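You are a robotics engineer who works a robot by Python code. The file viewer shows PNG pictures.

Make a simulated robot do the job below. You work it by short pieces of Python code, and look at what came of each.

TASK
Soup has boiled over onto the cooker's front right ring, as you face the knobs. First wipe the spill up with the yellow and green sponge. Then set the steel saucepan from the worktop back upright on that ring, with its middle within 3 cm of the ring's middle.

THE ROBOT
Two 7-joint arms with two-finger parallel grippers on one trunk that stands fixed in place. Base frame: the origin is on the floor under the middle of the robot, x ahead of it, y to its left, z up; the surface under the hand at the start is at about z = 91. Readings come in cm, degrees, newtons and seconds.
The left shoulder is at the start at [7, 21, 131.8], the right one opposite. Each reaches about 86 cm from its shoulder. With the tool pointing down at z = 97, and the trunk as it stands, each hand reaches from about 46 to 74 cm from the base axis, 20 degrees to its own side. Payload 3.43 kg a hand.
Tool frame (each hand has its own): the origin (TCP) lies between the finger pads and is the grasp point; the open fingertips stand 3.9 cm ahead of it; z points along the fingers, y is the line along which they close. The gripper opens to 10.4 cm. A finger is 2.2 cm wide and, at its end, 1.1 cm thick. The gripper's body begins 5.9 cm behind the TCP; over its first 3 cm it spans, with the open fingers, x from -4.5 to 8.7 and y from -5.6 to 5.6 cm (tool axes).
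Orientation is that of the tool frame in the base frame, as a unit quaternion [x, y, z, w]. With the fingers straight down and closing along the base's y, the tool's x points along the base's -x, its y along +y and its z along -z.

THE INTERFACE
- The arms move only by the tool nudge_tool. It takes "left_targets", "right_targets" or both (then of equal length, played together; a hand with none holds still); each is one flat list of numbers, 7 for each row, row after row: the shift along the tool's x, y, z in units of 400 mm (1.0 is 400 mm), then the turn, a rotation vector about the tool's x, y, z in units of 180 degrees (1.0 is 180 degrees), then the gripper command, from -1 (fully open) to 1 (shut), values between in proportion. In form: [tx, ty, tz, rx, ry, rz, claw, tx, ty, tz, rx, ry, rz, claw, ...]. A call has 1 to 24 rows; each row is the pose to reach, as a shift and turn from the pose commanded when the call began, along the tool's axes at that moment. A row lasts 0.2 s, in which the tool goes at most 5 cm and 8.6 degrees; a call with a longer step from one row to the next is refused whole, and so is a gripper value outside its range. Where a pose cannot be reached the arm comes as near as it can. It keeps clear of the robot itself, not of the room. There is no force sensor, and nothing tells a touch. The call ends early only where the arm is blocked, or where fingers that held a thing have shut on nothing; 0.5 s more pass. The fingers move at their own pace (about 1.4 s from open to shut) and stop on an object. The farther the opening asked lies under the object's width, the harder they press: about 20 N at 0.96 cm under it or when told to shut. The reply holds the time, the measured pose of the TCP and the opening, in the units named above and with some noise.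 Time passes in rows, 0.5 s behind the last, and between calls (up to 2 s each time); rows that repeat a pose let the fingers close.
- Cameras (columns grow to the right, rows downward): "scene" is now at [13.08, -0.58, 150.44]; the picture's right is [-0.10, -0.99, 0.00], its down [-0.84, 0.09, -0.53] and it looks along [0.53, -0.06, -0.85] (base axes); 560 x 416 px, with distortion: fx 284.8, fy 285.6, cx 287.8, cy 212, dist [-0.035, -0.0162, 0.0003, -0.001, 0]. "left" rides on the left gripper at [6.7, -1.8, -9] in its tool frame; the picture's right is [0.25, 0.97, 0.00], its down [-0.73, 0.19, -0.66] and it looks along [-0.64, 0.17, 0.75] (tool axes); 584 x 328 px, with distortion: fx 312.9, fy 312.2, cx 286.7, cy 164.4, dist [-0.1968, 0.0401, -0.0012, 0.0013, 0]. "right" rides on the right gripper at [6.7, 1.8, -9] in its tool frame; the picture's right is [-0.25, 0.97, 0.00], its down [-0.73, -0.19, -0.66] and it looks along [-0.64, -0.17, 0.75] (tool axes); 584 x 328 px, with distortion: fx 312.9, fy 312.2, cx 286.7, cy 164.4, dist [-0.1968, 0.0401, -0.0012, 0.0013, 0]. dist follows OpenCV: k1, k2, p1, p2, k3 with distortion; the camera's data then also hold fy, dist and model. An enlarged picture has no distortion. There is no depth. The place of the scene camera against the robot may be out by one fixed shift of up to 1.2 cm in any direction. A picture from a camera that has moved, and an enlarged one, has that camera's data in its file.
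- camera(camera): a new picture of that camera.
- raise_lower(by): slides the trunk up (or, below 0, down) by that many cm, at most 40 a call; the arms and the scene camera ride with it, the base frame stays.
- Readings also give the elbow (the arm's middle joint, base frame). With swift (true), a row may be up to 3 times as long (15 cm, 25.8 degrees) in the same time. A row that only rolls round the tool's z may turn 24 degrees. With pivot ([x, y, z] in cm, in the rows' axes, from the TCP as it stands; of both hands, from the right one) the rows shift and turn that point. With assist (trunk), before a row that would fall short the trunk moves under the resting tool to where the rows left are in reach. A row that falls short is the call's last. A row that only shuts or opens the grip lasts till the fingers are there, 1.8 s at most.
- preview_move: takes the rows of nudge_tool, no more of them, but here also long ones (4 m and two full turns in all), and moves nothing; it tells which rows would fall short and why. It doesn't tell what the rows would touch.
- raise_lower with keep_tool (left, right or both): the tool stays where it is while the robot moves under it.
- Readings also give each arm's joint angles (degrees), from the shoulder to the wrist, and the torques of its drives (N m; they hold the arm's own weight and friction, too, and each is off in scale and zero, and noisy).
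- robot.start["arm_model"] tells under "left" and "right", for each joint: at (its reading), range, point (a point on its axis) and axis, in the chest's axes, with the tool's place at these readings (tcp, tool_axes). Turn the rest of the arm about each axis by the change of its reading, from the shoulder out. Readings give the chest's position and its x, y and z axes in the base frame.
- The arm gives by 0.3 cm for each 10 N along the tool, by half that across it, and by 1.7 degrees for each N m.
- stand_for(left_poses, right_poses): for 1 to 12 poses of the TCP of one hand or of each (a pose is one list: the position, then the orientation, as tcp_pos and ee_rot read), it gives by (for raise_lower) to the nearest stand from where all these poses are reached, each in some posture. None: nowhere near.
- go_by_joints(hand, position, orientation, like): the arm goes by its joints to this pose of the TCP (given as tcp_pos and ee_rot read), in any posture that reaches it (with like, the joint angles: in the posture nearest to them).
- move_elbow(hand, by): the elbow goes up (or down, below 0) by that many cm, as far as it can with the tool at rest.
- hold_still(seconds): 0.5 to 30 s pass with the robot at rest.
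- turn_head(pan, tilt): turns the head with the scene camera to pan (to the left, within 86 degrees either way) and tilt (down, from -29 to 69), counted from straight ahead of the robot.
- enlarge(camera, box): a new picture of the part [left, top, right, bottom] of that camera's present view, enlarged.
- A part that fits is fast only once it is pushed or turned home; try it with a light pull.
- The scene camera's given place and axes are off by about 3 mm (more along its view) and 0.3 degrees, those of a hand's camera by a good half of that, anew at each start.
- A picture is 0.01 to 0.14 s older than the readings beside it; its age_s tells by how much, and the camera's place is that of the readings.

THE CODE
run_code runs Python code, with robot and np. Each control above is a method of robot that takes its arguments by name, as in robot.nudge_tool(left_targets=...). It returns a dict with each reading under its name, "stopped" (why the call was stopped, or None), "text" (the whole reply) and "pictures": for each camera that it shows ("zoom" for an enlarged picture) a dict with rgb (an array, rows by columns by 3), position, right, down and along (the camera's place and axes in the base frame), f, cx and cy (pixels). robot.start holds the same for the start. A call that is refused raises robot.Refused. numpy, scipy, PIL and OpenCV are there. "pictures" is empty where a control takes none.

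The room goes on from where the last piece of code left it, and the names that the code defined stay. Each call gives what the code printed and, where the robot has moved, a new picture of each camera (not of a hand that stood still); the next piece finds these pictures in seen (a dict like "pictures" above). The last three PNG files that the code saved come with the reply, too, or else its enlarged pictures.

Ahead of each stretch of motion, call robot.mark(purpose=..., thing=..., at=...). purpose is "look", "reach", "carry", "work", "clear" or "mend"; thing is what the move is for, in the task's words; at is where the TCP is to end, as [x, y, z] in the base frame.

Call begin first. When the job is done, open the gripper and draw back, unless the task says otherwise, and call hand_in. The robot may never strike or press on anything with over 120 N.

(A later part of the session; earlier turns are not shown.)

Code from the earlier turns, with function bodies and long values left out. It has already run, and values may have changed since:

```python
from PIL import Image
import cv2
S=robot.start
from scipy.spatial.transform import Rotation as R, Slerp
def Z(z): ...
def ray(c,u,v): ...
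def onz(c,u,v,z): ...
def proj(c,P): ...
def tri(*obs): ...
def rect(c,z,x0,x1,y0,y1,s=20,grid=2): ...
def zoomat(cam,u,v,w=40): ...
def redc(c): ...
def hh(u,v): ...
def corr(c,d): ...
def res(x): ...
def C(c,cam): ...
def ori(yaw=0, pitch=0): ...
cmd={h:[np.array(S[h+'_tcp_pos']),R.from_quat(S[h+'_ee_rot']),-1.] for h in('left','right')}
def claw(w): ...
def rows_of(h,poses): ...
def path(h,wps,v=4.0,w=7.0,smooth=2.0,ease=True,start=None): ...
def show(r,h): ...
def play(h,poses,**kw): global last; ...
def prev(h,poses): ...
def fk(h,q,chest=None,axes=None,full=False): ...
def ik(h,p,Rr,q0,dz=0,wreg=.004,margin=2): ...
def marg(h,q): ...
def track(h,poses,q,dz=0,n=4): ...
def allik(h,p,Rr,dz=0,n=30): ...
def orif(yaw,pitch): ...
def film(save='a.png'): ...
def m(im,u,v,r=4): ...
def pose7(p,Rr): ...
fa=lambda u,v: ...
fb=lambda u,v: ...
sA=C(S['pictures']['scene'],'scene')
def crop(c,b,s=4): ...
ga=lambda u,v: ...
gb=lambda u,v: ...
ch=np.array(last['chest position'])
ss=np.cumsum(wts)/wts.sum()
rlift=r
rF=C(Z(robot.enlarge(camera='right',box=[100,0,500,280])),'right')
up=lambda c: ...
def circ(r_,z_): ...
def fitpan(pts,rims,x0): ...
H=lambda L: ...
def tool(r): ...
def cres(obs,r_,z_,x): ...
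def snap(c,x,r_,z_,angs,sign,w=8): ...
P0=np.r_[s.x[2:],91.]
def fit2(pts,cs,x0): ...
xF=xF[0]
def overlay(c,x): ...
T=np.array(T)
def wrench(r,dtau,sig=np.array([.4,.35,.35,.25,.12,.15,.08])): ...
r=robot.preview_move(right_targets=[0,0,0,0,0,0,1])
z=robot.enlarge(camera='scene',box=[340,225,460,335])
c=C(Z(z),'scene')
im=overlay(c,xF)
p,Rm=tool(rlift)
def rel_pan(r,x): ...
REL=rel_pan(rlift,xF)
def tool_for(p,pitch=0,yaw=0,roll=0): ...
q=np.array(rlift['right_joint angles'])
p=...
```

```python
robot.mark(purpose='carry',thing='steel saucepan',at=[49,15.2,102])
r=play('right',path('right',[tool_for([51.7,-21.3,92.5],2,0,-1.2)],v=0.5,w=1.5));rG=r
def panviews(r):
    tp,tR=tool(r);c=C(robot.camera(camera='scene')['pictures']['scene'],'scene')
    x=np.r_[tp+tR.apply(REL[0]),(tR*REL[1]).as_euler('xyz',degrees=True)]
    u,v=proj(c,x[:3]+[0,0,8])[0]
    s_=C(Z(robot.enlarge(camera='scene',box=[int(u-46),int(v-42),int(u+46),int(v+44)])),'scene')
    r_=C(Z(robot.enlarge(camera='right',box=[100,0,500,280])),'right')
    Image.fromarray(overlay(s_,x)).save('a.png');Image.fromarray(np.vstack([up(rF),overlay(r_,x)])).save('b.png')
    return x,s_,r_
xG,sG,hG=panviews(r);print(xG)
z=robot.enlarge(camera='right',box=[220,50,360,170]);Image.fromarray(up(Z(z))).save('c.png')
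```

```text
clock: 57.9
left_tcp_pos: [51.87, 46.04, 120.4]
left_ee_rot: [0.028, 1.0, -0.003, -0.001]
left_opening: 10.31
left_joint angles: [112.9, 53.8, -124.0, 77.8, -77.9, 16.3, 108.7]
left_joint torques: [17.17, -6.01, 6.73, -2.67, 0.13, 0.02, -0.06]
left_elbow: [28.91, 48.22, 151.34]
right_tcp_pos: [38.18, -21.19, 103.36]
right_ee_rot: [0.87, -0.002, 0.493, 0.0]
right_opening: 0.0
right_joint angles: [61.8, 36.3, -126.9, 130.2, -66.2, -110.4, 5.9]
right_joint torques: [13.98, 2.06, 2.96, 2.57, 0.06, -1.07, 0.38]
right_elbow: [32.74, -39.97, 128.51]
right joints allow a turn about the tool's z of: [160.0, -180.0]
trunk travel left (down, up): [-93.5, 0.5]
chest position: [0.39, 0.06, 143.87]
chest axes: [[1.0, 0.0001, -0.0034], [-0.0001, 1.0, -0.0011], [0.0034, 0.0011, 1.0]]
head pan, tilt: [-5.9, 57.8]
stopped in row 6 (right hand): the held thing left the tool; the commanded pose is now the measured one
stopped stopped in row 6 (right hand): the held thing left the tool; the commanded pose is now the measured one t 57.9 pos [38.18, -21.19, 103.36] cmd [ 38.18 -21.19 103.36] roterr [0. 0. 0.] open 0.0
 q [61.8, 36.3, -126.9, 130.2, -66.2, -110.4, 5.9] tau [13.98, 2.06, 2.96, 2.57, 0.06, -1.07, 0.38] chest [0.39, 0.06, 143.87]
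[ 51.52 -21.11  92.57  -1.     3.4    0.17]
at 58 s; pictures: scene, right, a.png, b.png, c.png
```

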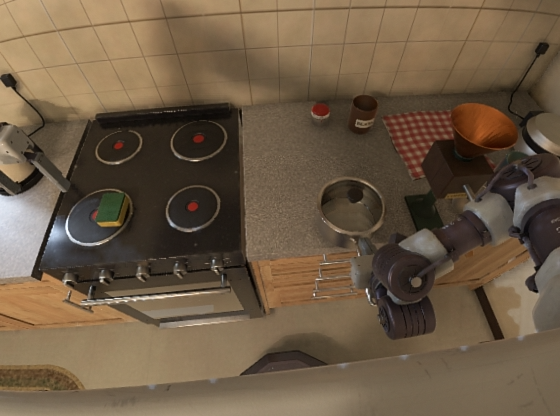

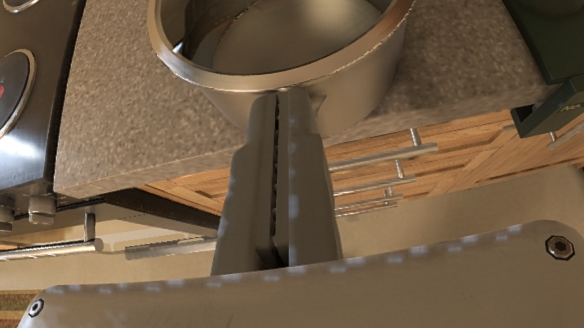

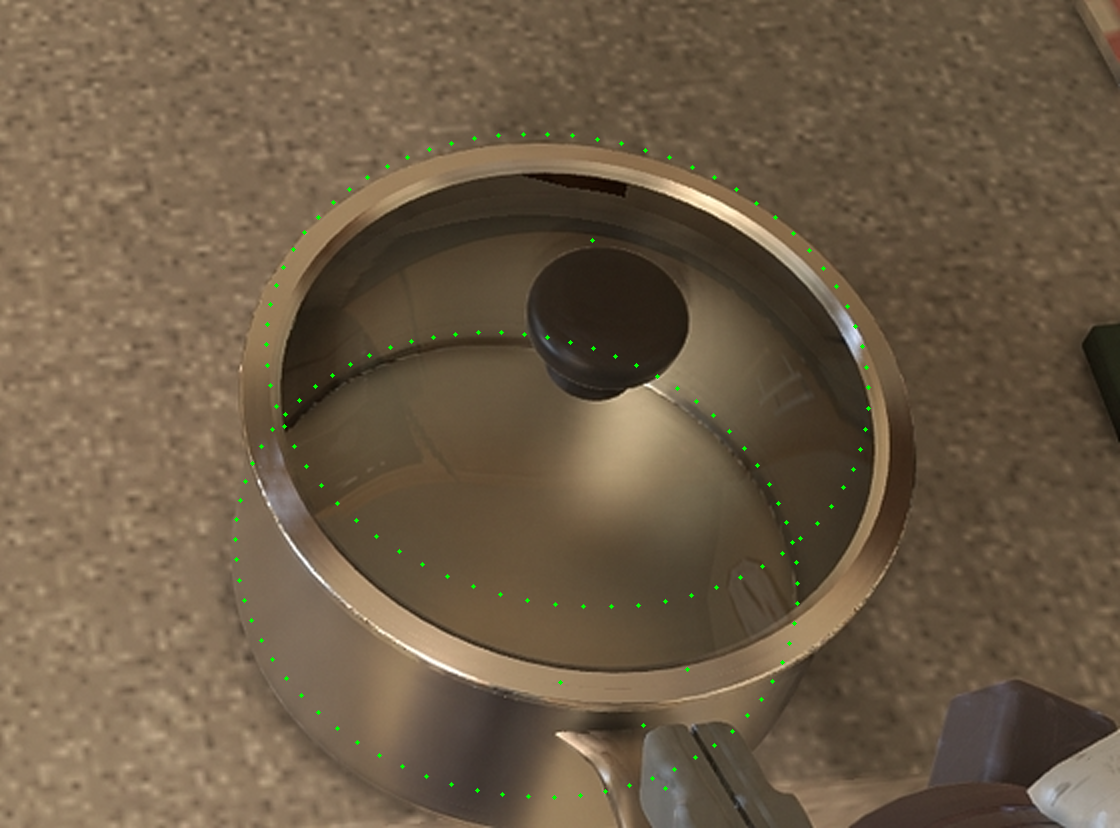

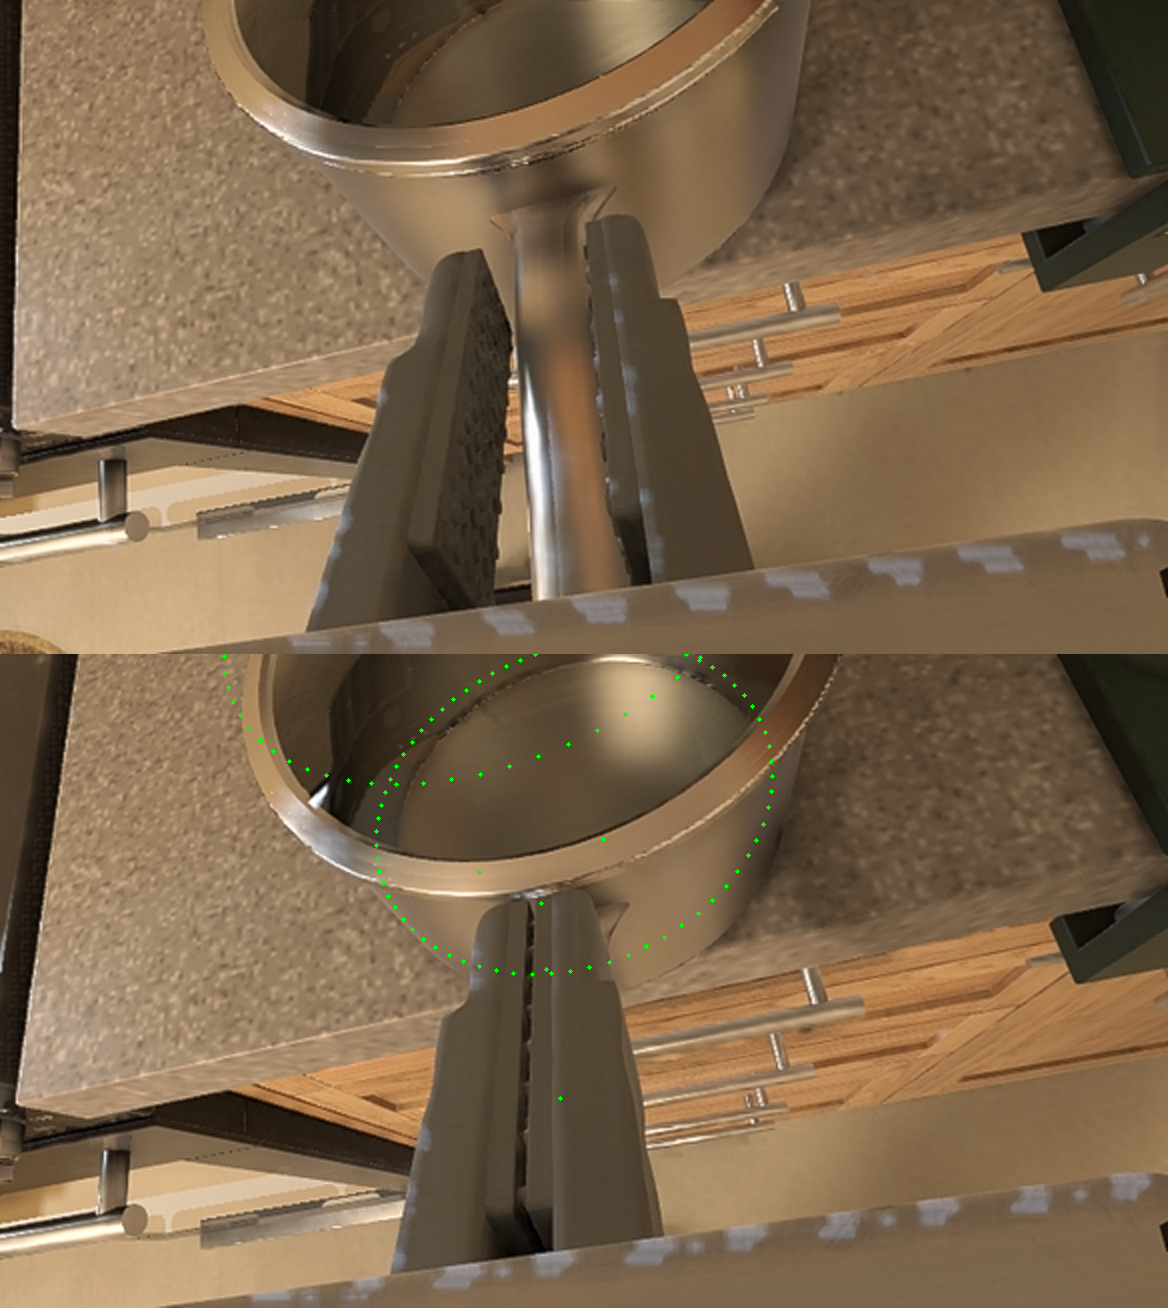

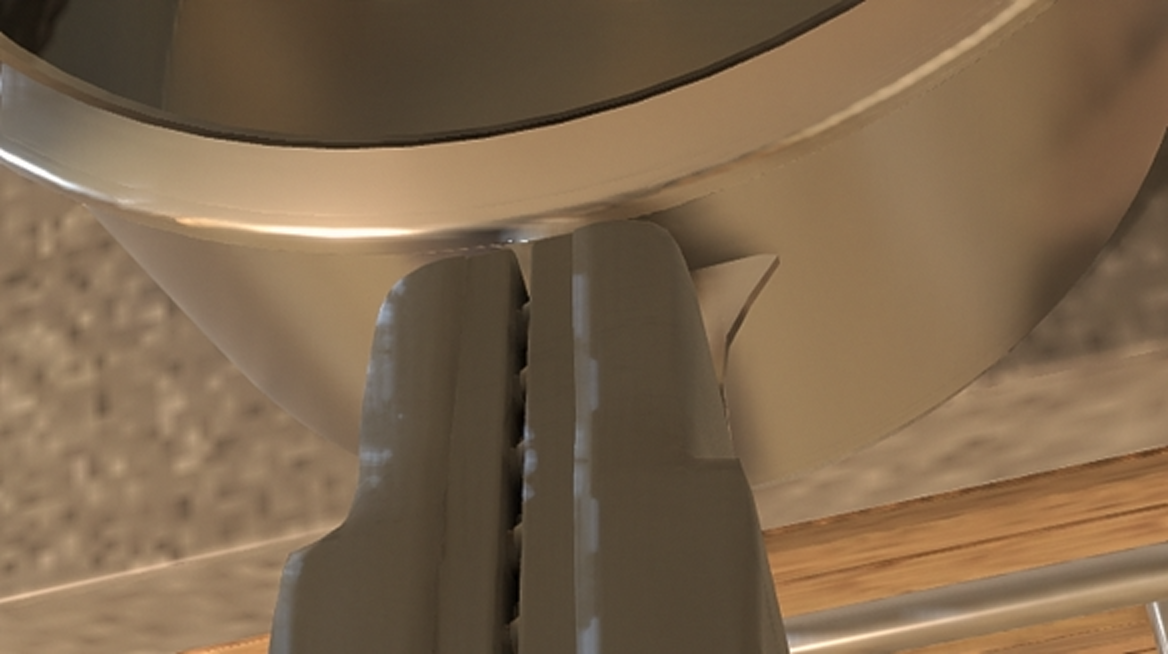

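```python
xH=fit2([('rl',sG,*hh(556,732)),('knob',sG,*hh(611,306)),('rr',hG,*hh(629,903-654))],[(sG,H([(290,460),(350,560),(450,631),(600,671),(700,661),(790,622)]),8),(hG,H([(280,90),(350,172),(470,207),(600,182),(700,125),(760,60)]),8)],np.r_[P0,0,0,0]);print(xH);xH=xH[0]
def fork(phi,yaw=0,up_=0,flip=False):
    f=np.radians(phi);Rm=R.from_matrix(np.array([[np.sin(f),0,np.cos(f)],[-np.cos(f),0,np.sin(f)],[0,-1,0]]).T)
    Rm=R.from_euler('z',yaw,degrees=True)*R.from_euler('x',-up_,degrees=True)*Rm
    return Rm*R.from_euler('z',180,degrees=True) if flip else Rm
for h in('left','right'):
  for dz in (12,0):
    for nm,p,Rr in (('pre',[34.7,-14,99.3],fork(40)),('hold',[34.7,-22.5,99.3],fork(19)),('ring0',[44.7,21.5,100.3],fork(19)),('ring30',[47.2,13.5,100.3],fork(19,30))):
        if h=='right' and nm.startswith('ring'): continue
        print(h,dz,nm)
        for q in allik(h,p,Rr,dz,n=16): print('    ',q.round(0),fk(h,q,np.array(S['chest position'])+[0,0,dz],full=True)[2][[3,4]].round(0).tolist())
```

```text
(array([ 51.6 , -21.34,  90.86,   0.23,  -1.33,  -0.6 ]), np.float64(0.04334398002462958), np.float64(0.18704183032145139))
left 12 pre
     [  24.   18.  -72.   78.  -19.   30. -120.] [[22.0, 29.0, 113.0], [33.0, 13.0, 103.0]]
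     [   8.   -6.   -6.   61.  -82.   -3. -160.] [[15.0, 17.0, 109.0], [35.0, 14.0, 99.0]]
     [  52.    7. -145.   71.   59.   17.  -71.] [[33.0, 23.0, 120.0], [33.0, 13.0, 100.0]]
     [  35.   19.  -96.   78.    6.   31. -104.] [[26.0, 30.0, 115.0], [32.0, 12.0, 102.0]]
left 12 hold
     [  15.   -4.  -39.   60.  -54.   15. -170.] [[18.0, 17.0, 110.0], [35.0, 5.0, 101.0]]
     [  31.    7.  -87.   69.   -3.   28. -131.] [[25.0, 22.0, 113.0], [33.0, 4.0, 102.0]]
     [ 11. -21.  10.  45. -81. -22. 162.] [[16.0, 9.0, 112.0], [33.0, 4.0, 97.0]]
     [  50.   -5. -145.   59.   57.   13.  -85.] [[32.0, 16.0, 119.0], [33.0, 5.0, 100.0]]
     [  41.    4. -114.   67.   27.   26. -109.] [[30.0, 21.0, 116.0], [32.0, 4.0, 101.0]]
     [ 11. -15.  -7.  50. -75.  -7. 170.] [[17.0, 11.0, 111.0], [34.0, 5.0, 98.0]]
left 12 ring0
     [ 37.  39. -95.  43.  48.  84. -80.] [[25.0, 41.0, 120.0], [37.0, 42.0, 101.0]]
     [ 40.  42. -96.  50.  28.  81. -97.] [[25.0, 43.0, 122.0], [38.0, 43.0, 104.0]]
     [  41.   44.  -88.   53.   -7.   80. -126.] [[25.0, 43.0, 123.0], [40.0, 43.0, 106.0]]
     [  43.   41.  -84.   47.  -38.   82. -151.] [[27.0, 42.0, 123.0], [43.0, 42.0, 108.0]]
     [  51.   24. -114.   18.  -71.  113.  170.] [[32.0, 33.0, 122.0], [48.0, 38.0, 107.0]]
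left 12 ring30
     [  16.   43.  -59.   81.    2.   39. -124.] [[16.0, 43.0, 118.0], [32.0, 34.0, 104.0]]
     [  35.   44. -101.   77.   42.   34. -101.] [[22.0, 44.0, 121.0], [31.0, 34.0, 102.0]]
     [   6.   32.  -24.   78.  -37.   35. -147.] [[13.0, 39.0, 114.0], [33.0, 36.0, 104.0]]
left 0 pre
     [  24.   23.  -62.  103.  -27.   11. -110.] [[22.0, 32.0, 102.0], [34.0, 13.0, 101.0]]
left 0 hold
     [  41.   14.  -91.   95.    1.    9. -120.] [[30.0, 27.0, 105.0], [34.0, 5.0, 100.0]]
     [  60.    8. -124.   93.   34.    5. -103.] [[37.0, 23.0, 113.0], [34.0, 5.0, 100.0]]
     [  70.   -2. -145.   91.   55.   -3.  -92.] [[39.0, 18.0, 117.0], [35.0, 5.0, 99.0]]
     [  23.    9.  -60.   94.  -30.    6. -136.] [[22.0, 24.0, 100.0], [34.0, 5.0, 100.0]]
left 0 ring0
     [  39.   57.  -64.   80.  -35.   66. -132.] [[22.0, 49.0, 116.0], [41.0, 45.0, 106.0]]
     [  63.   56. -122.   78.   45.   65.  -83.] [[26.0, 49.0, 120.0], [38.0, 45.0, 102.0]]
     [  32.   46.  -34.   68.  -82.   54. -162.] [[23.0, 45.0, 111.0], [45.0, 46.0, 106.0]]
     [  50.   60.  -89.   83.   -2.   67. -112.] [[23.0, 50.0, 119.0], [39.0, 44.0, 105.0]]
     [  33.   51.  -44.   73.  -67.   60. -152.] [[22.0, 47.0, 113.0], [44.0, 45.0, 107.0]]
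     [  57.   59. -106.   82.   22.   67.  -98.] [[24.0, 50.0, 120.0], [38.0, 44.0, 103.0]]
left 0 ring30
     [  64.   53. -130.  103.   51.   17.  -99.] [[27.0, 48.0, 120.0], [32.0, 36.0, 101.0]]
     [  18.   55.  -54.  105.    1.   23. -116.] [[15.0, 49.0, 111.0], [32.0, 36.0, 102.0]]
     [   4.   44.  -25.  105.  -24.   22. -125.] [[12.0, 45.0, 106.0], [32.0, 36.0, 103.0]]
     [  43.   58.  -95.  104.   27.   22. -107.] [[21.0, 50.0, 116.0], [32.0, 36.0, 102.0]]
     [   4.   14.   19.   99.  -77.    8. -142.] [[12.0, 30.0, 98.0], [33.0, 37.0, 101.0]]
     [   1.   31.   -5.  103.  -47.   18. -133.] [[10.0, 39.0, 101.0], [33.0, 36.0, 102.0]]
right 12 pre
right 12 hold
right 0 pre
right 0 hold
at 58 s; pictures: none, as the robot has not moved
```

```python
Rr_now=cmd['right'][1]
rp=path('right',[([38,-21.2,107],orif(0,58),.6,2),([43.5,-22,114.5],orif(0,53),-.5),([51,-24,124],orif(0,50),-1)],v=2.5)
print(len(rp));prev('right',rp)
q=np.array(rG['right_joint angles'])
for p,Rr,g in rp[::2]+rp[-1:]:
    q,e=ik('right',p,Rr,q,12.05,margin=1);print(p.round(1),q.round(0),round(e,2),fk('right',q,ch,full=True)[2][3].round(0))
p0,R0,_=cmd['left'];preL=np.array([34.9,-10,99.6]);RL=fork(40)
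rel=(R0.inv()*RL).as_rotvec();print(np.degrees(np.linalg.norm(rel)))
c1=np.array([37,25,104.])
lp=[((1-s)**2*p0+2*s*(1-s)*c1+s*s*preL,R0*R.from_rotvec(rel*s),-1.) for s in ss]
q=np.array(rG['left_joint angles'])
for p,Rr,g in lp:
    q,e=ik('left',p,Rr,q,12.05,margin=1);print(p.round(1),q.round(0),round(e,2),fk('left',q,ch,full=True)[2][3].round(0))
prev('left',lp)
prev('left',lp[1::2]+[([34.9,-22.3,99.4],fork(40),-1),([34.9,-22.3,99.4],fork(17),-1),([36,-22.3,102],fork(16),-1),([47.2,13.5,102],fork(16,30),-1),([47.2,13.5,100.3],fork(16,30),-1),([47.2,13.5,100.3],fork(40,30),-1),([43,21,100.3],fork(40,30),-1)]);
```

```text
13
right hand would fall short: row 12, 13 (row 12: joint 4, 5, 7 at its end (1 is at the shoulder); short by 1.8 cm and 1.0 degrees; another posture of the arm reaches the last pose; with assist the robot looks for a place from which the rows are in reach)
[ 38.2 -21.2 103.8] [  63.   37. -126.  131.  -66. -109.    5.] 0.0 [ 33. -40. 128.]
[ 38.5 -21.3 107.1] [  66.   41. -123.  138.  -61. -106.   -5.] 0.0 [ 32. -42. 131.]
[ 40.9 -21.6 111. ] [  74.   47. -119.  142.  -53.  -94.  -18.] 0.01 [ 32. -45. 135.]
[ 43.7 -22.1 114.8] [  90.   52. -130.  143.  -23.  -82.  -44.] 0.11 [ 31. -47. 142.]
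[ 46.7 -22.8 118.5] [ 112.   29. -146.  143.  -59.  -70.   17.] 0.24 [ 38. -36. 154.]
[ 49.6 -23.6 122.2] [ 118.   39. -138.  140.  -54.  -57.   -1.] 0.01 [ 33. -42. 156.]
[ 51. -24. 124.] [ 121.   42. -136.  138.  -53.  -51.   -6.] 0.0 [ 32. -43. 156.]
[ 51. -24. 124.] [ 121.   42. -136.  138.  -53.  -51.   -6.] 0.0 [ 32. -43. 156.]
147.24578144910072
[ 51.5  45.2 119.6] [ 111.   52. -124.   76.  -78.   18.  110.] 0.0 [ 30.  48. 151.]
[ 50.4  43.7 118.5] [ 109.   51. -123.   76.  -79.   20.  115.] 0.0 [ 31.  47. 150.]
[ 49.2  41.7 117.1] [ 106.   50. -122.   77.  -80.   23.  120.] 0.0 [ 31.  47. 149.]
[ 48.   39.7 115.8] [ 104.   49. -121.   77.  -81.   26.  126.] 0.0 [ 32.  46. 148.]
[ 46.8  37.6 114.5] [ 101.   48. -120.   77.  -81.   29.  131.] 0.0 [ 33.  46. 147.]
[ 45.7  35.5 113.3] [  98.   47. -118.   76.  -81.   33.  136.] 0.0 [ 33.  45. 146.]
[ 44.7  33.3 112.1] [  94.   46. -116.   76.  -81.   36.  141.] 0.0 [ 34.  45. 145.]
[ 43.7  31.1 111. ] [  91.   46. -114.   76.  -80.   38.  147.] 0.0 [ 34.  44. 143.]
[ 42.7  28.7 109.9] [  87.   45. -112.   77.  -79.   41.  153.] 0.0 [ 34.  44. 141.]
[ 41.9  26.4 108.9] [  83.   45. -109.   77.  -77.   43.  159.] 0.0 [ 34.  44. 140.]
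[ 41.   24.  107.9] [  79.   44. -105.   77.  -75.   45.  165.] 0.0 [ 34.  44. 138.]
[ 40.2  21.5 107. ] [  74.   44. -100.   77.  -74.   45.  171.] 0.0 [ 34.  43. 136.]
[ 39.5  19.  106.1] [ 63.  42. -83.  73. -83.  41. 171.] 0.26 [ 33.  42. 131.]
[ 38.8  16.4 105.2] [ 59.  39. -82.  68. -83.  44. 171.] 1.33 [ 33.  41. 129.]
[ 38.2  13.7 104.4] [ 56.  35. -80.  63. -83.  47. 171.] 2.32 [ 33.  39. 127.]
[ 37.6  11.1 103.6] [ 53.  31. -80.  57. -83.  51. 171.] 3.22 [ 33.  37. 125.]
[ 37.1   8.3 102.9] [ 50.  26. -79.  50. -83.  55. 171.] 4.01 [ 33.  34. 123.]
[ 36.6   5.5 102.3] [ 48.  21. -79.  43. -83.  59. 171.] 4.66 [ 33.  31. 121.]
[ 36.1   2.6 101.7] [ 46.  16. -80.  35. -83.  63. 171.] 5.16 [ 33.  28. 120.]
[ 35.8  -0.3 101.1] [ 45.   8. -84.  25. -83.  71. 171.] 5.44 [ 33.  23. 119.]
[ 35.4  -3.3 100.6] [  44.   -7. -113.    3.  -83.  105.  171.] 5.2 [ 31.  14. 118.]
[ 35.2  -6.3 100.1] [ 41.  -7. -91.   3. -83.  88. 171.] 5.07 [ 30.  14. 118.]
[35.  -8.8 99.8] [ 39.  -7. -70.   3. -83.  71. 171.] 4.9 [ 30.  14. 117.]
[ 34.9 -10.   99.6] [ 37.  -7. -59.   3. -83.  61. 171.] 4.73 [ 29.  14. 117.]
left hand would fall short: row 14, 15, 16, 17, 18, 19, 20, 21, 22, 23, 24 (row 14: joint 5, 7 at its end (1 is at the shoulder); short by 2.9 cm and 7.0 degrees; another posture of the arm reaches the last pose; with assist the robot looks for a place from which the rows are in reach)
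left hand would fall short: row 7, 8, 9, 10, 11, 12, 13, 14, 15, 16, 17, 18, 19 (row 7: joint 5, 7 at its end (1 is at the shoulder); short by 2.8 cm and 6.0 degrees; another posture of the arm reaches the last pose; with assist the robot looks for a place from which the rows are in reach)
at 58 s; pictures: scene
```

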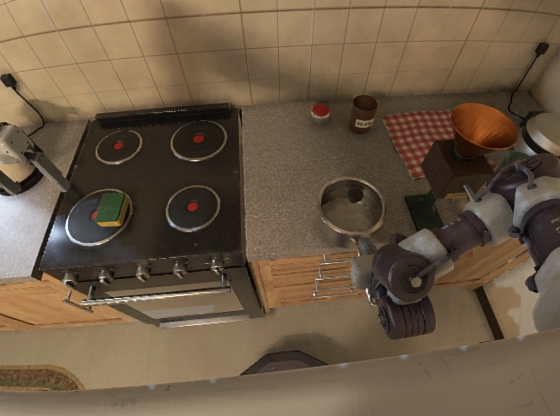

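```python
FK=lambda phi,yaw=0,up_=0: fork(phi,yaw,up_,True)
print(FK(19,0,3).apply([0,0,1]))
RL=FK(40);rel=(R0.inv()*RL).as_rotvec();print(np.degrees(np.linalg.norm(rel)))
wts=np.ones(18);wts[0]=wts[-1]=.35;wts[1]=wts[-2]=.75;ss=np.cumsum(wts)/wts.sum()
c1=np.array([37,25,105.])
lp=[((1-s)**2*p0+2*s*(1-s)*c1+s*s*preL,R0*R.from_rotvec(rel*s),-1.) for s in ss]
q=np.array(rG['left_joint angles'])
for p,Rr,g in lp:
    q,e=ik('left',p,Rr,q,12.05,margin=1);print(p.round(1),q.round(0),round(e,2),fk('left',q,ch,full=True)[2][3].round(0))
prev('left',lp)
for yw in (20,30):
  prev('left',lp[1::2]+[([34.9,-22.3,99.4],FK(40),-1),([34.9,-22.3,99.4],FK(17),-1),([36,-22.3,102],FK(16),-1),([47.2,13.5,102],FK(16,yw),-1),([47.2,13.5,100.3],FK(16,yw),-1),([47.2,13.5,100.3],FK(40,yw),-1),([43,21,100.3],FK(40,yw),-1)]);
for end,pt in (([49,-24,119],45),([49,-23,118],50),([50,-25,120],40)):
    rp=path('right',[([38,-21.2,107],orif(0,58),.6,2),([43.5,-22,113],orif(0,52),-.5),(end,orif(0,pt),-1)],v=2.5)
    print(end,len(rp));prev('right',rp)
sc_=C(robot.camera(camera='scene')['pictures']['scene'],'scene')
print('cooker front edge',onz(sA,150,237,91),onz(sA,230,230,91),'knob',tri((sA,207,249),(sc_,218,266)),'oven bar',tri((sA,222,276),(sc_,227,286)),'worktop edge',onz(sA,280,226,91))
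```

```text
[ 0.   -1.    0.05]
99.14890500845033
[ 51.4  45.1 119.5] [ 112.   55. -123.   80.  -76.   16.  109.] 0.0 [ 29.  49. 151.]
[ 50.   43.1 118.2] [ 111.   59. -121.   87.  -72.   15.  112.] 0.0 [ 27.  50. 150.]
[ 48.3  40.3 116.4] [ 108.   64. -120.   95.  -67.   14.  114.] 0.0 [ 25.  52. 148.]
[ 46.7  37.5 114.7] [ 105.   67. -119.  101.  -60.   14.  115.] 0.0 [ 23.  53. 147.]
[ 45.2  34.5 113.1] [ 102.   70. -118.  106.  -53.   13.  115.] 0.0 [ 22.  53. 145.]
[ 43.8  31.4 111.6] [  97.   71. -118.  110.  -45.   11.  114.] 0.0 [ 21.  54. 144.]
[ 42.5  28.2 110.1] [  92.   72. -119.  113.  -37.   10.  112.] 0.0 [ 21.  54. 143.]
[ 41.3  24.9 108.8] [  87.   71. -119.  115.  -28.   10.  109.] 0.0 [ 21.  54. 142.]
[ 40.2  21.5 107.4] [  81.   69. -120.  116.  -19.    9.  106.] 0.0 [ 22.  53. 140.]
[ 39.2  18.  106.2] [  74.   66. -119.  115.  -11.    9.  103.] 0.0 [ 23.  52. 138.]
[ 38.3  14.4 105.1] [  68.   62. -119.  114.   -3.   10.   99.] 0.0 [ 25.  51. 135.]
[ 37.5  10.6 104. ] [  63.   57. -118.  112.    3.   11.   96.] 0.0 [ 26.  49. 133.]
[ 36.8   6.8 103. ] [  58.   51. -117.  108.    9.   13.   92.] 0.0 [ 27.  47. 130.]
[ 36.2   2.9 102. ] [  53.   45. -116.  104.   13.   16.   90.] 0.0 [ 28.  44. 127.]
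[ 35.7  -1.2 101.2] [  49.   39. -114.   98.   17.   20.   88.] 0.0 [ 29.  41. 124.]
[ 35.2  -5.3 100.4] [  45.   32. -113.   91.   20.   25.   86.] 0.0 [ 29.  37. 121.]
[35.  -8.5 99.8] [  43.   26. -112.   84.   22.   29.   86.] 0.0 [ 29.  34. 119.]
[ 34.9 -10.   99.6] [  42.   23. -111.   81.   23.   32.   85.] 0.0 [ 29.  32. 118.]
every row is in reach
every row is in reach
every row is in reach
[49, -24, 119] 11
right hand would fall short: row 10, 11 (row 10: joint 5, 7 at its end (1 is at the shoulder); short by 1.7 cm and 1.0 degrees; another posture of the arm reaches the last pose; with assist the robot looks for a place from which the rows are in reach)
[49, -23, 118] 11
every row is in reach
[50, -25, 120] 12
right hand would fall short: row 9, 10, 11, 12 (row 9: joint 5, 7 at its end (1 is at the shoulder); short by 0.5 cm and 1.0 degrees; another posture of the arm reaches the last pose; with assist the robot looks for a place from which the rows are in reach)
cooker front edge [45.85 27.64 91.  ] [45.76  9.22 91.  ] knob (array([45.37, 16.3 , 83.09]), [0.14, 0.14]) oven bar (array([52.88, 20.95, 41.95]), [0.16, 0.16]) worktop edge [45.6  -2.41 91.  ]
at 58 s; pictures: scene
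```

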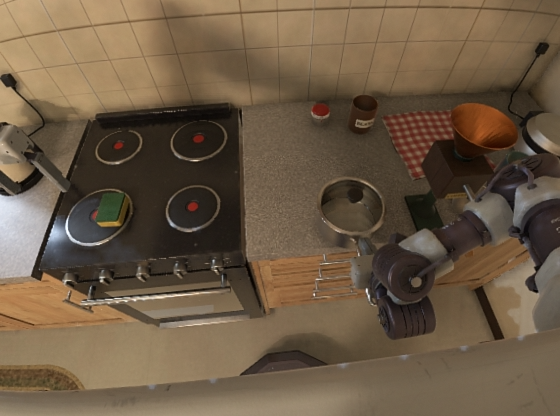

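```python
rp=path('right',[([38,-21.2,107],orif(0,58),.6,1.6),([43.5,-22,113],orif(0,52),-.5),([49,-23,118],orif(0,50),-1)],v=1.8)
rp+= [rp[-1]]*(len(lp)-len(rp))
r=robot.preview_move(left_targets=rows_of('left',lp),right_targets=rows_of('right',rp));print(r['text'])
if 'every row is in reach' in r['text']:
    robot.mark(purpose='mend',thing='steel saucepan',at=[35.2,-22,99.4])
    r=robot.nudge_tool(left_targets=rows_of('left',lp),right_targets=rows_of('right',rp))
    if r['stopped'] is None:
        cmd['left']=list(lp[-1]);cmd['right']=list(rp[-1])
    else: print(r['text'])
    show(r,'left');show(r,'right');last=r
    sH=C(Z(robot.enlarge(camera='scene',box=[305,168,425,320])),'scene')
    Image.fromarray(rect(sH,99.2,22,46,-27,-12,s=30,grid=1)).save('a.png')
```

```text
every row is in reach
stopped None t 64.2 pos [34.65, -10.2, 100.0] cmd [ 34.9 -10.   99.6] roterr [-0.07  0.17 -0.03] open 10.31
 q [41.2, 23.7, -110.4, 82.5, 21.9, 30.8, 84.3] tau [12.65, -0.62, 5.43, 4.18, 1.66, 0.79, -0.02] chest [0.54, -0.05, 144.04]
stopped None t 64.2 pos [48.91, -23.18, 117.97] cmd [ 49. -23. 118.] roterr [-0.11 -0.16 -0.3 ] open 10.19
 q [50.1, 50.3, -92.0, 139.7, 83.4, -88.2, -172.0] tau [13.49, 4.32, 5.4, 2.6, 0.32, 0.72, 0.37] chest [0.54, -0.05, 144.04]
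at 64 s; pictures: scene, right, left, a.png
```

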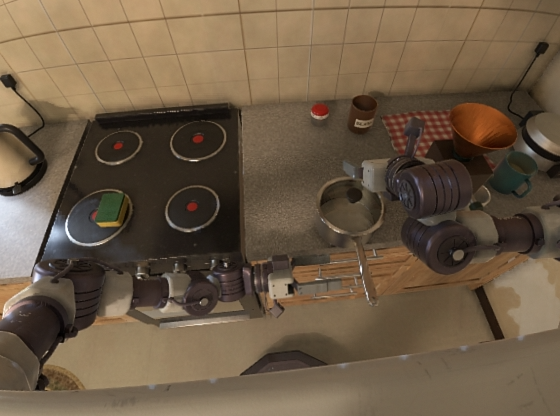

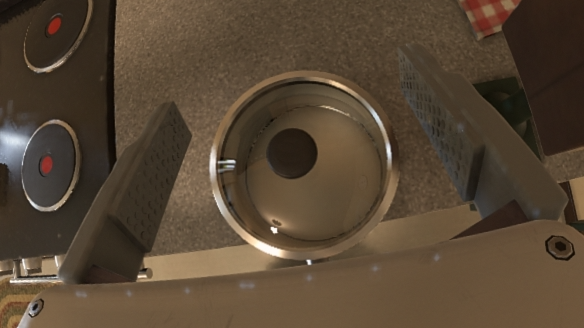

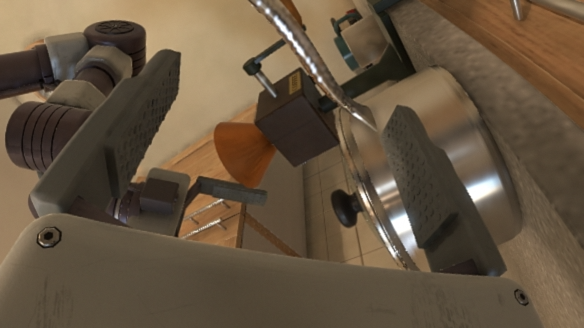

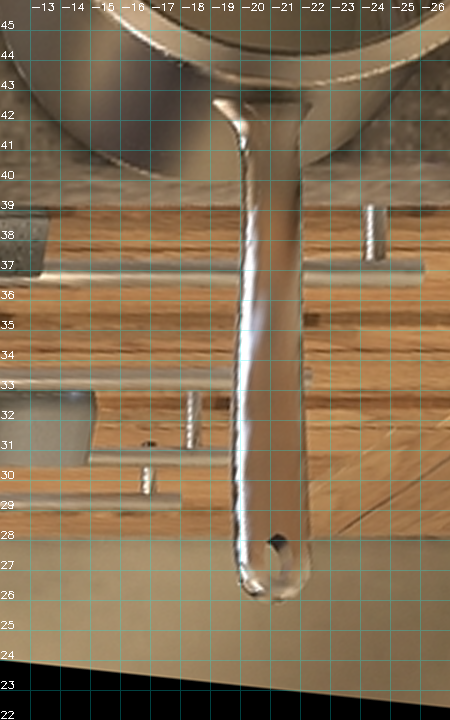

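```python
lH=C(Z(robot.enlarge(camera='left',box=[215,0,455,150])),'left')
def recty(c,y,x0,x1,z0,z1,s=50):
    xs=np.arange(x0,x1,1/s);zs=np.arange(z1,z0,-1/s);Zz,X=np.meshgrid(zs,xs,indexing='ij')
    uv=proj(c,np.stack([X.ravel(),np.full(X.size,y),Zz.ravel()],1)).astype(np.float32)
    im=cv2.remap(np.ascontiguousarray(c['rgb']),uv[:,0].reshape(X.shape),uv[:,1].reshape(X.shape),cv2.INTER_CUBIC);ov=im.copy()
    for x in range(x0,x1):
        r_=int((x-x0)*s);cv2.line(ov,(r_,0),(r_,im.shape[0]),(0,255,255),1)
    for z in range(z0,z1):
        r_=int((z1-z)*s);cv2.line(ov,(0,r_),(im.shape[1],r_),(0,255,255),1)
    im=cv2.addWeighted(im,.7,ov,.3,0)
    for x in range(x0,x1): cv2.putText(im,str(x),(int((x-x0)*s)+1,10),0,.35,(255,255,255))
    for z in range(z0,z1): cv2.putText(im,str(z),(0,int((z1-z)*s)-2),0,.35,(255,255,255))
    return im
Image.fromarray(recty(lH,-21.05,24,47,94,104)).save('a.png')
Image.fromarray(up(lH)).save('b.png')
rH=C(Z(robot.enlarge(camera='right',box=[190,55,420,275])),'right')
Image.fromarray(rect(rH,100.7,40,63,-33,-10,s=25,grid=1)).save('c.png')
print(lH['position'],last['right_elbow'])
```

```text
[28.69 -1.08 95.98] [25.94, -46.33, 127.8]
at 64 s; pictures: a.png, b.png, c.png
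```

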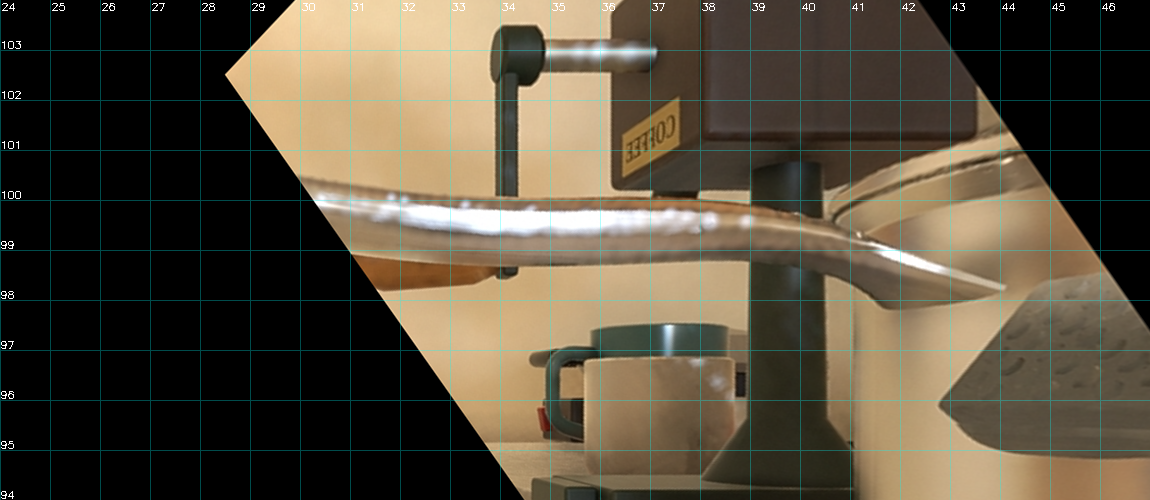

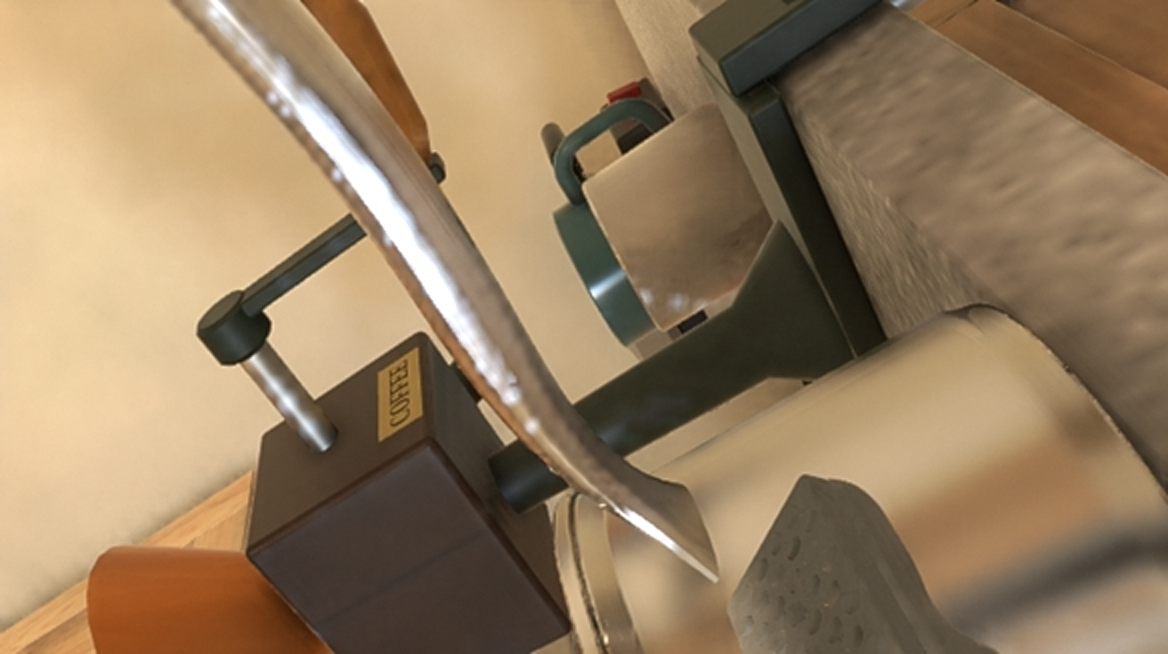

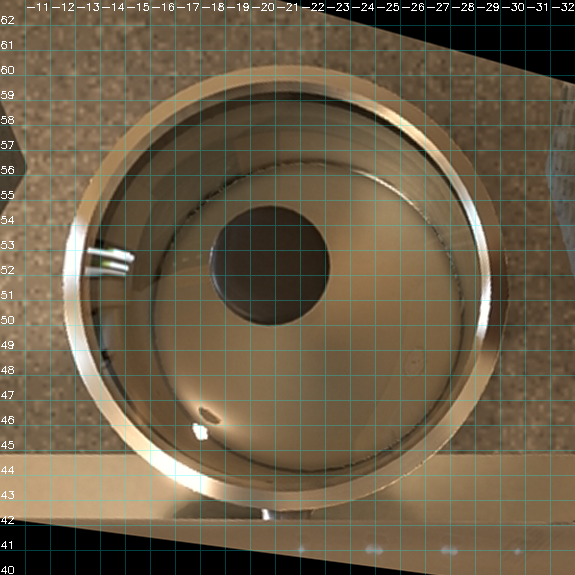

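```python
cmd['left'][0]=np.array([34.68,-10.17,99.95])
FP=np.array([34.4,-21.5,99.7])
robot.mark(purpose='reach',thing='steel saucepan',at=FP.tolist())
ps=path('left',[(FP,FK(34,-0.6,1),-1.),(FP,FK(24,-0.6,1),-1.)],v=2.4,w=3.0)
r=play('left',ps);rI=r
lI=C(Z(robot.enlarge(camera='left',box=[60,0,560,300])),'left')
Image.fromarray(recty(lI,-21.1,24,47,94,104)).save('a.png')
sI=C(Z(robot.enlarge(camera='scene',box=[305,168,425,320])),'scene');Image.fromarray(up(sI)).save('b.png')
```

```text
stopped None t 66.8 pos [34.45, -21.37, 99.73] cmd [ 34.4 -21.5  99.7] roterr [-0.33  0.12 -0.17] open 10.31
 q [40.0, 7.0, -111.4, 69.5, 24.3, 27.3, 72.3] tau [13.65, -4.42, 5.41, 4.16, 1.81, 0.75, -0.03] chest [0.42, -0.29, 143.92]
at 67 s; pictures: scene, left, a.png, b.png
```

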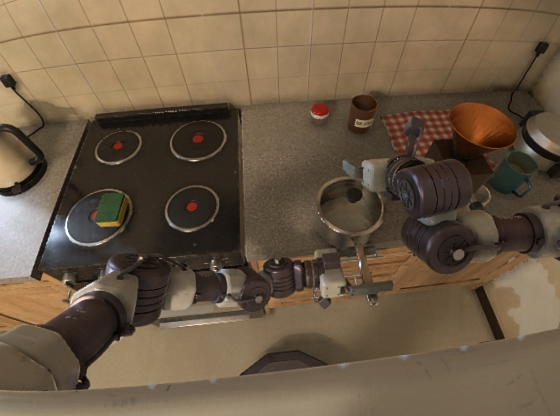

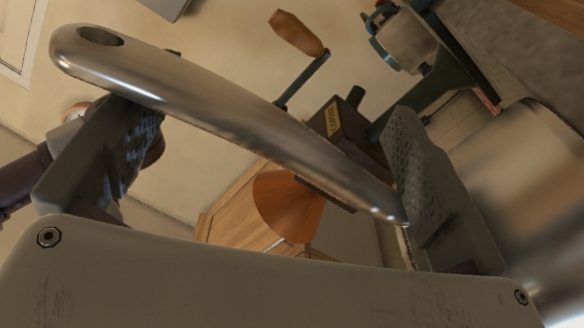

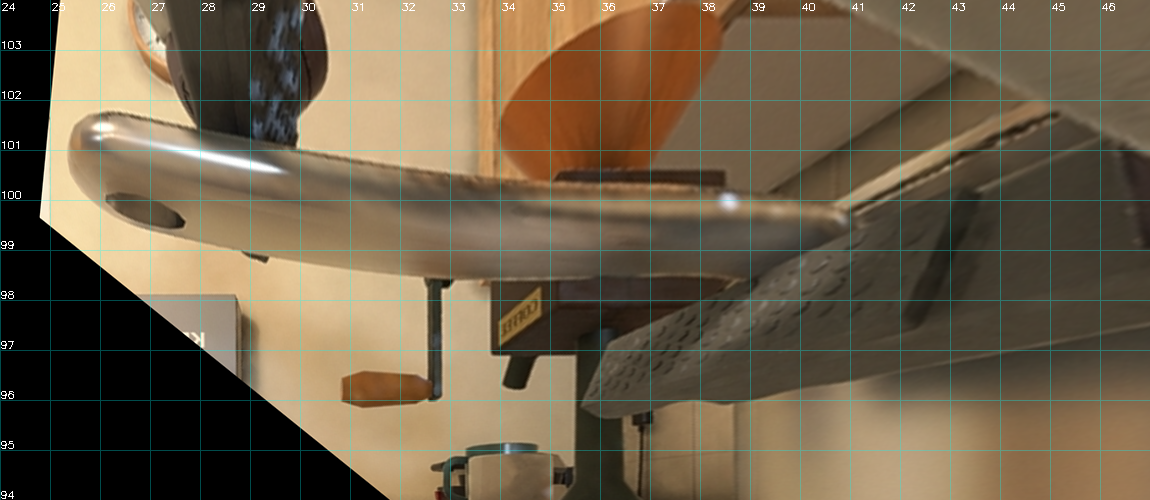

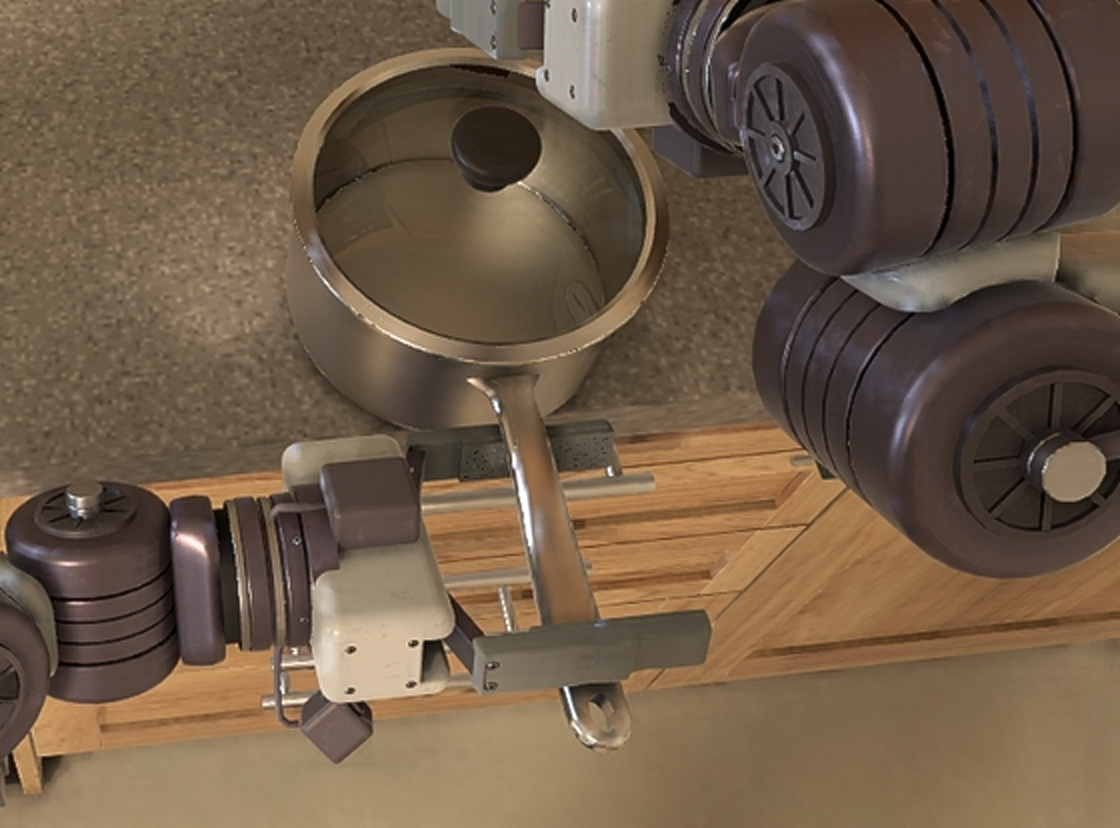

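```python
robot.mark(purpose='carry',thing='steel saucepan',at=[45,16.3,100.6])
ps=path('left',[(FP+[0,0,.2],FK(21.3,-0.6,1),-1.),(FP+[0.2,0,1.3],FK(20.8,-0.6,1),-1.)],v=0.35,w=1.0)
r=play('left',ps);rJ=r
lJ=C(Z(robot.enlarge(camera='left',box=[60,0,560,300])),'left')
Image.fromarray(np.vstack([up(lI),up(lJ)])).save('a.png')
sJ=C(Z(robot.enlarge(camera='scene',box=[305,168,425,320])),'scene');Image.fromarray(up(sJ)).save('b.png')
hJ=C(Z(robot.enlarge(camera='right',box=[190,55,420,275])),'right');Image.fromarray(np.vstack([up(rH),up(hJ)])).save('c.png')
```

```text
stopped None t 68.5 pos [34.49, -21.48, 100.77] cmd [ 34.6 -21.5 101. ] roterr [-0.07  2.73 -0.27] open 10.36
 q [42.1, 7.6, -113.4, 72.2, 25.9, 25.1, 73.1] tau [17.86, -7.07, 9.06, 5.57, 4.12, 1.94, -1.24] chest [0.54, -0.17, 144.02]
at 69 s; pictures: scene, left, a.png, b.png, c.png
```

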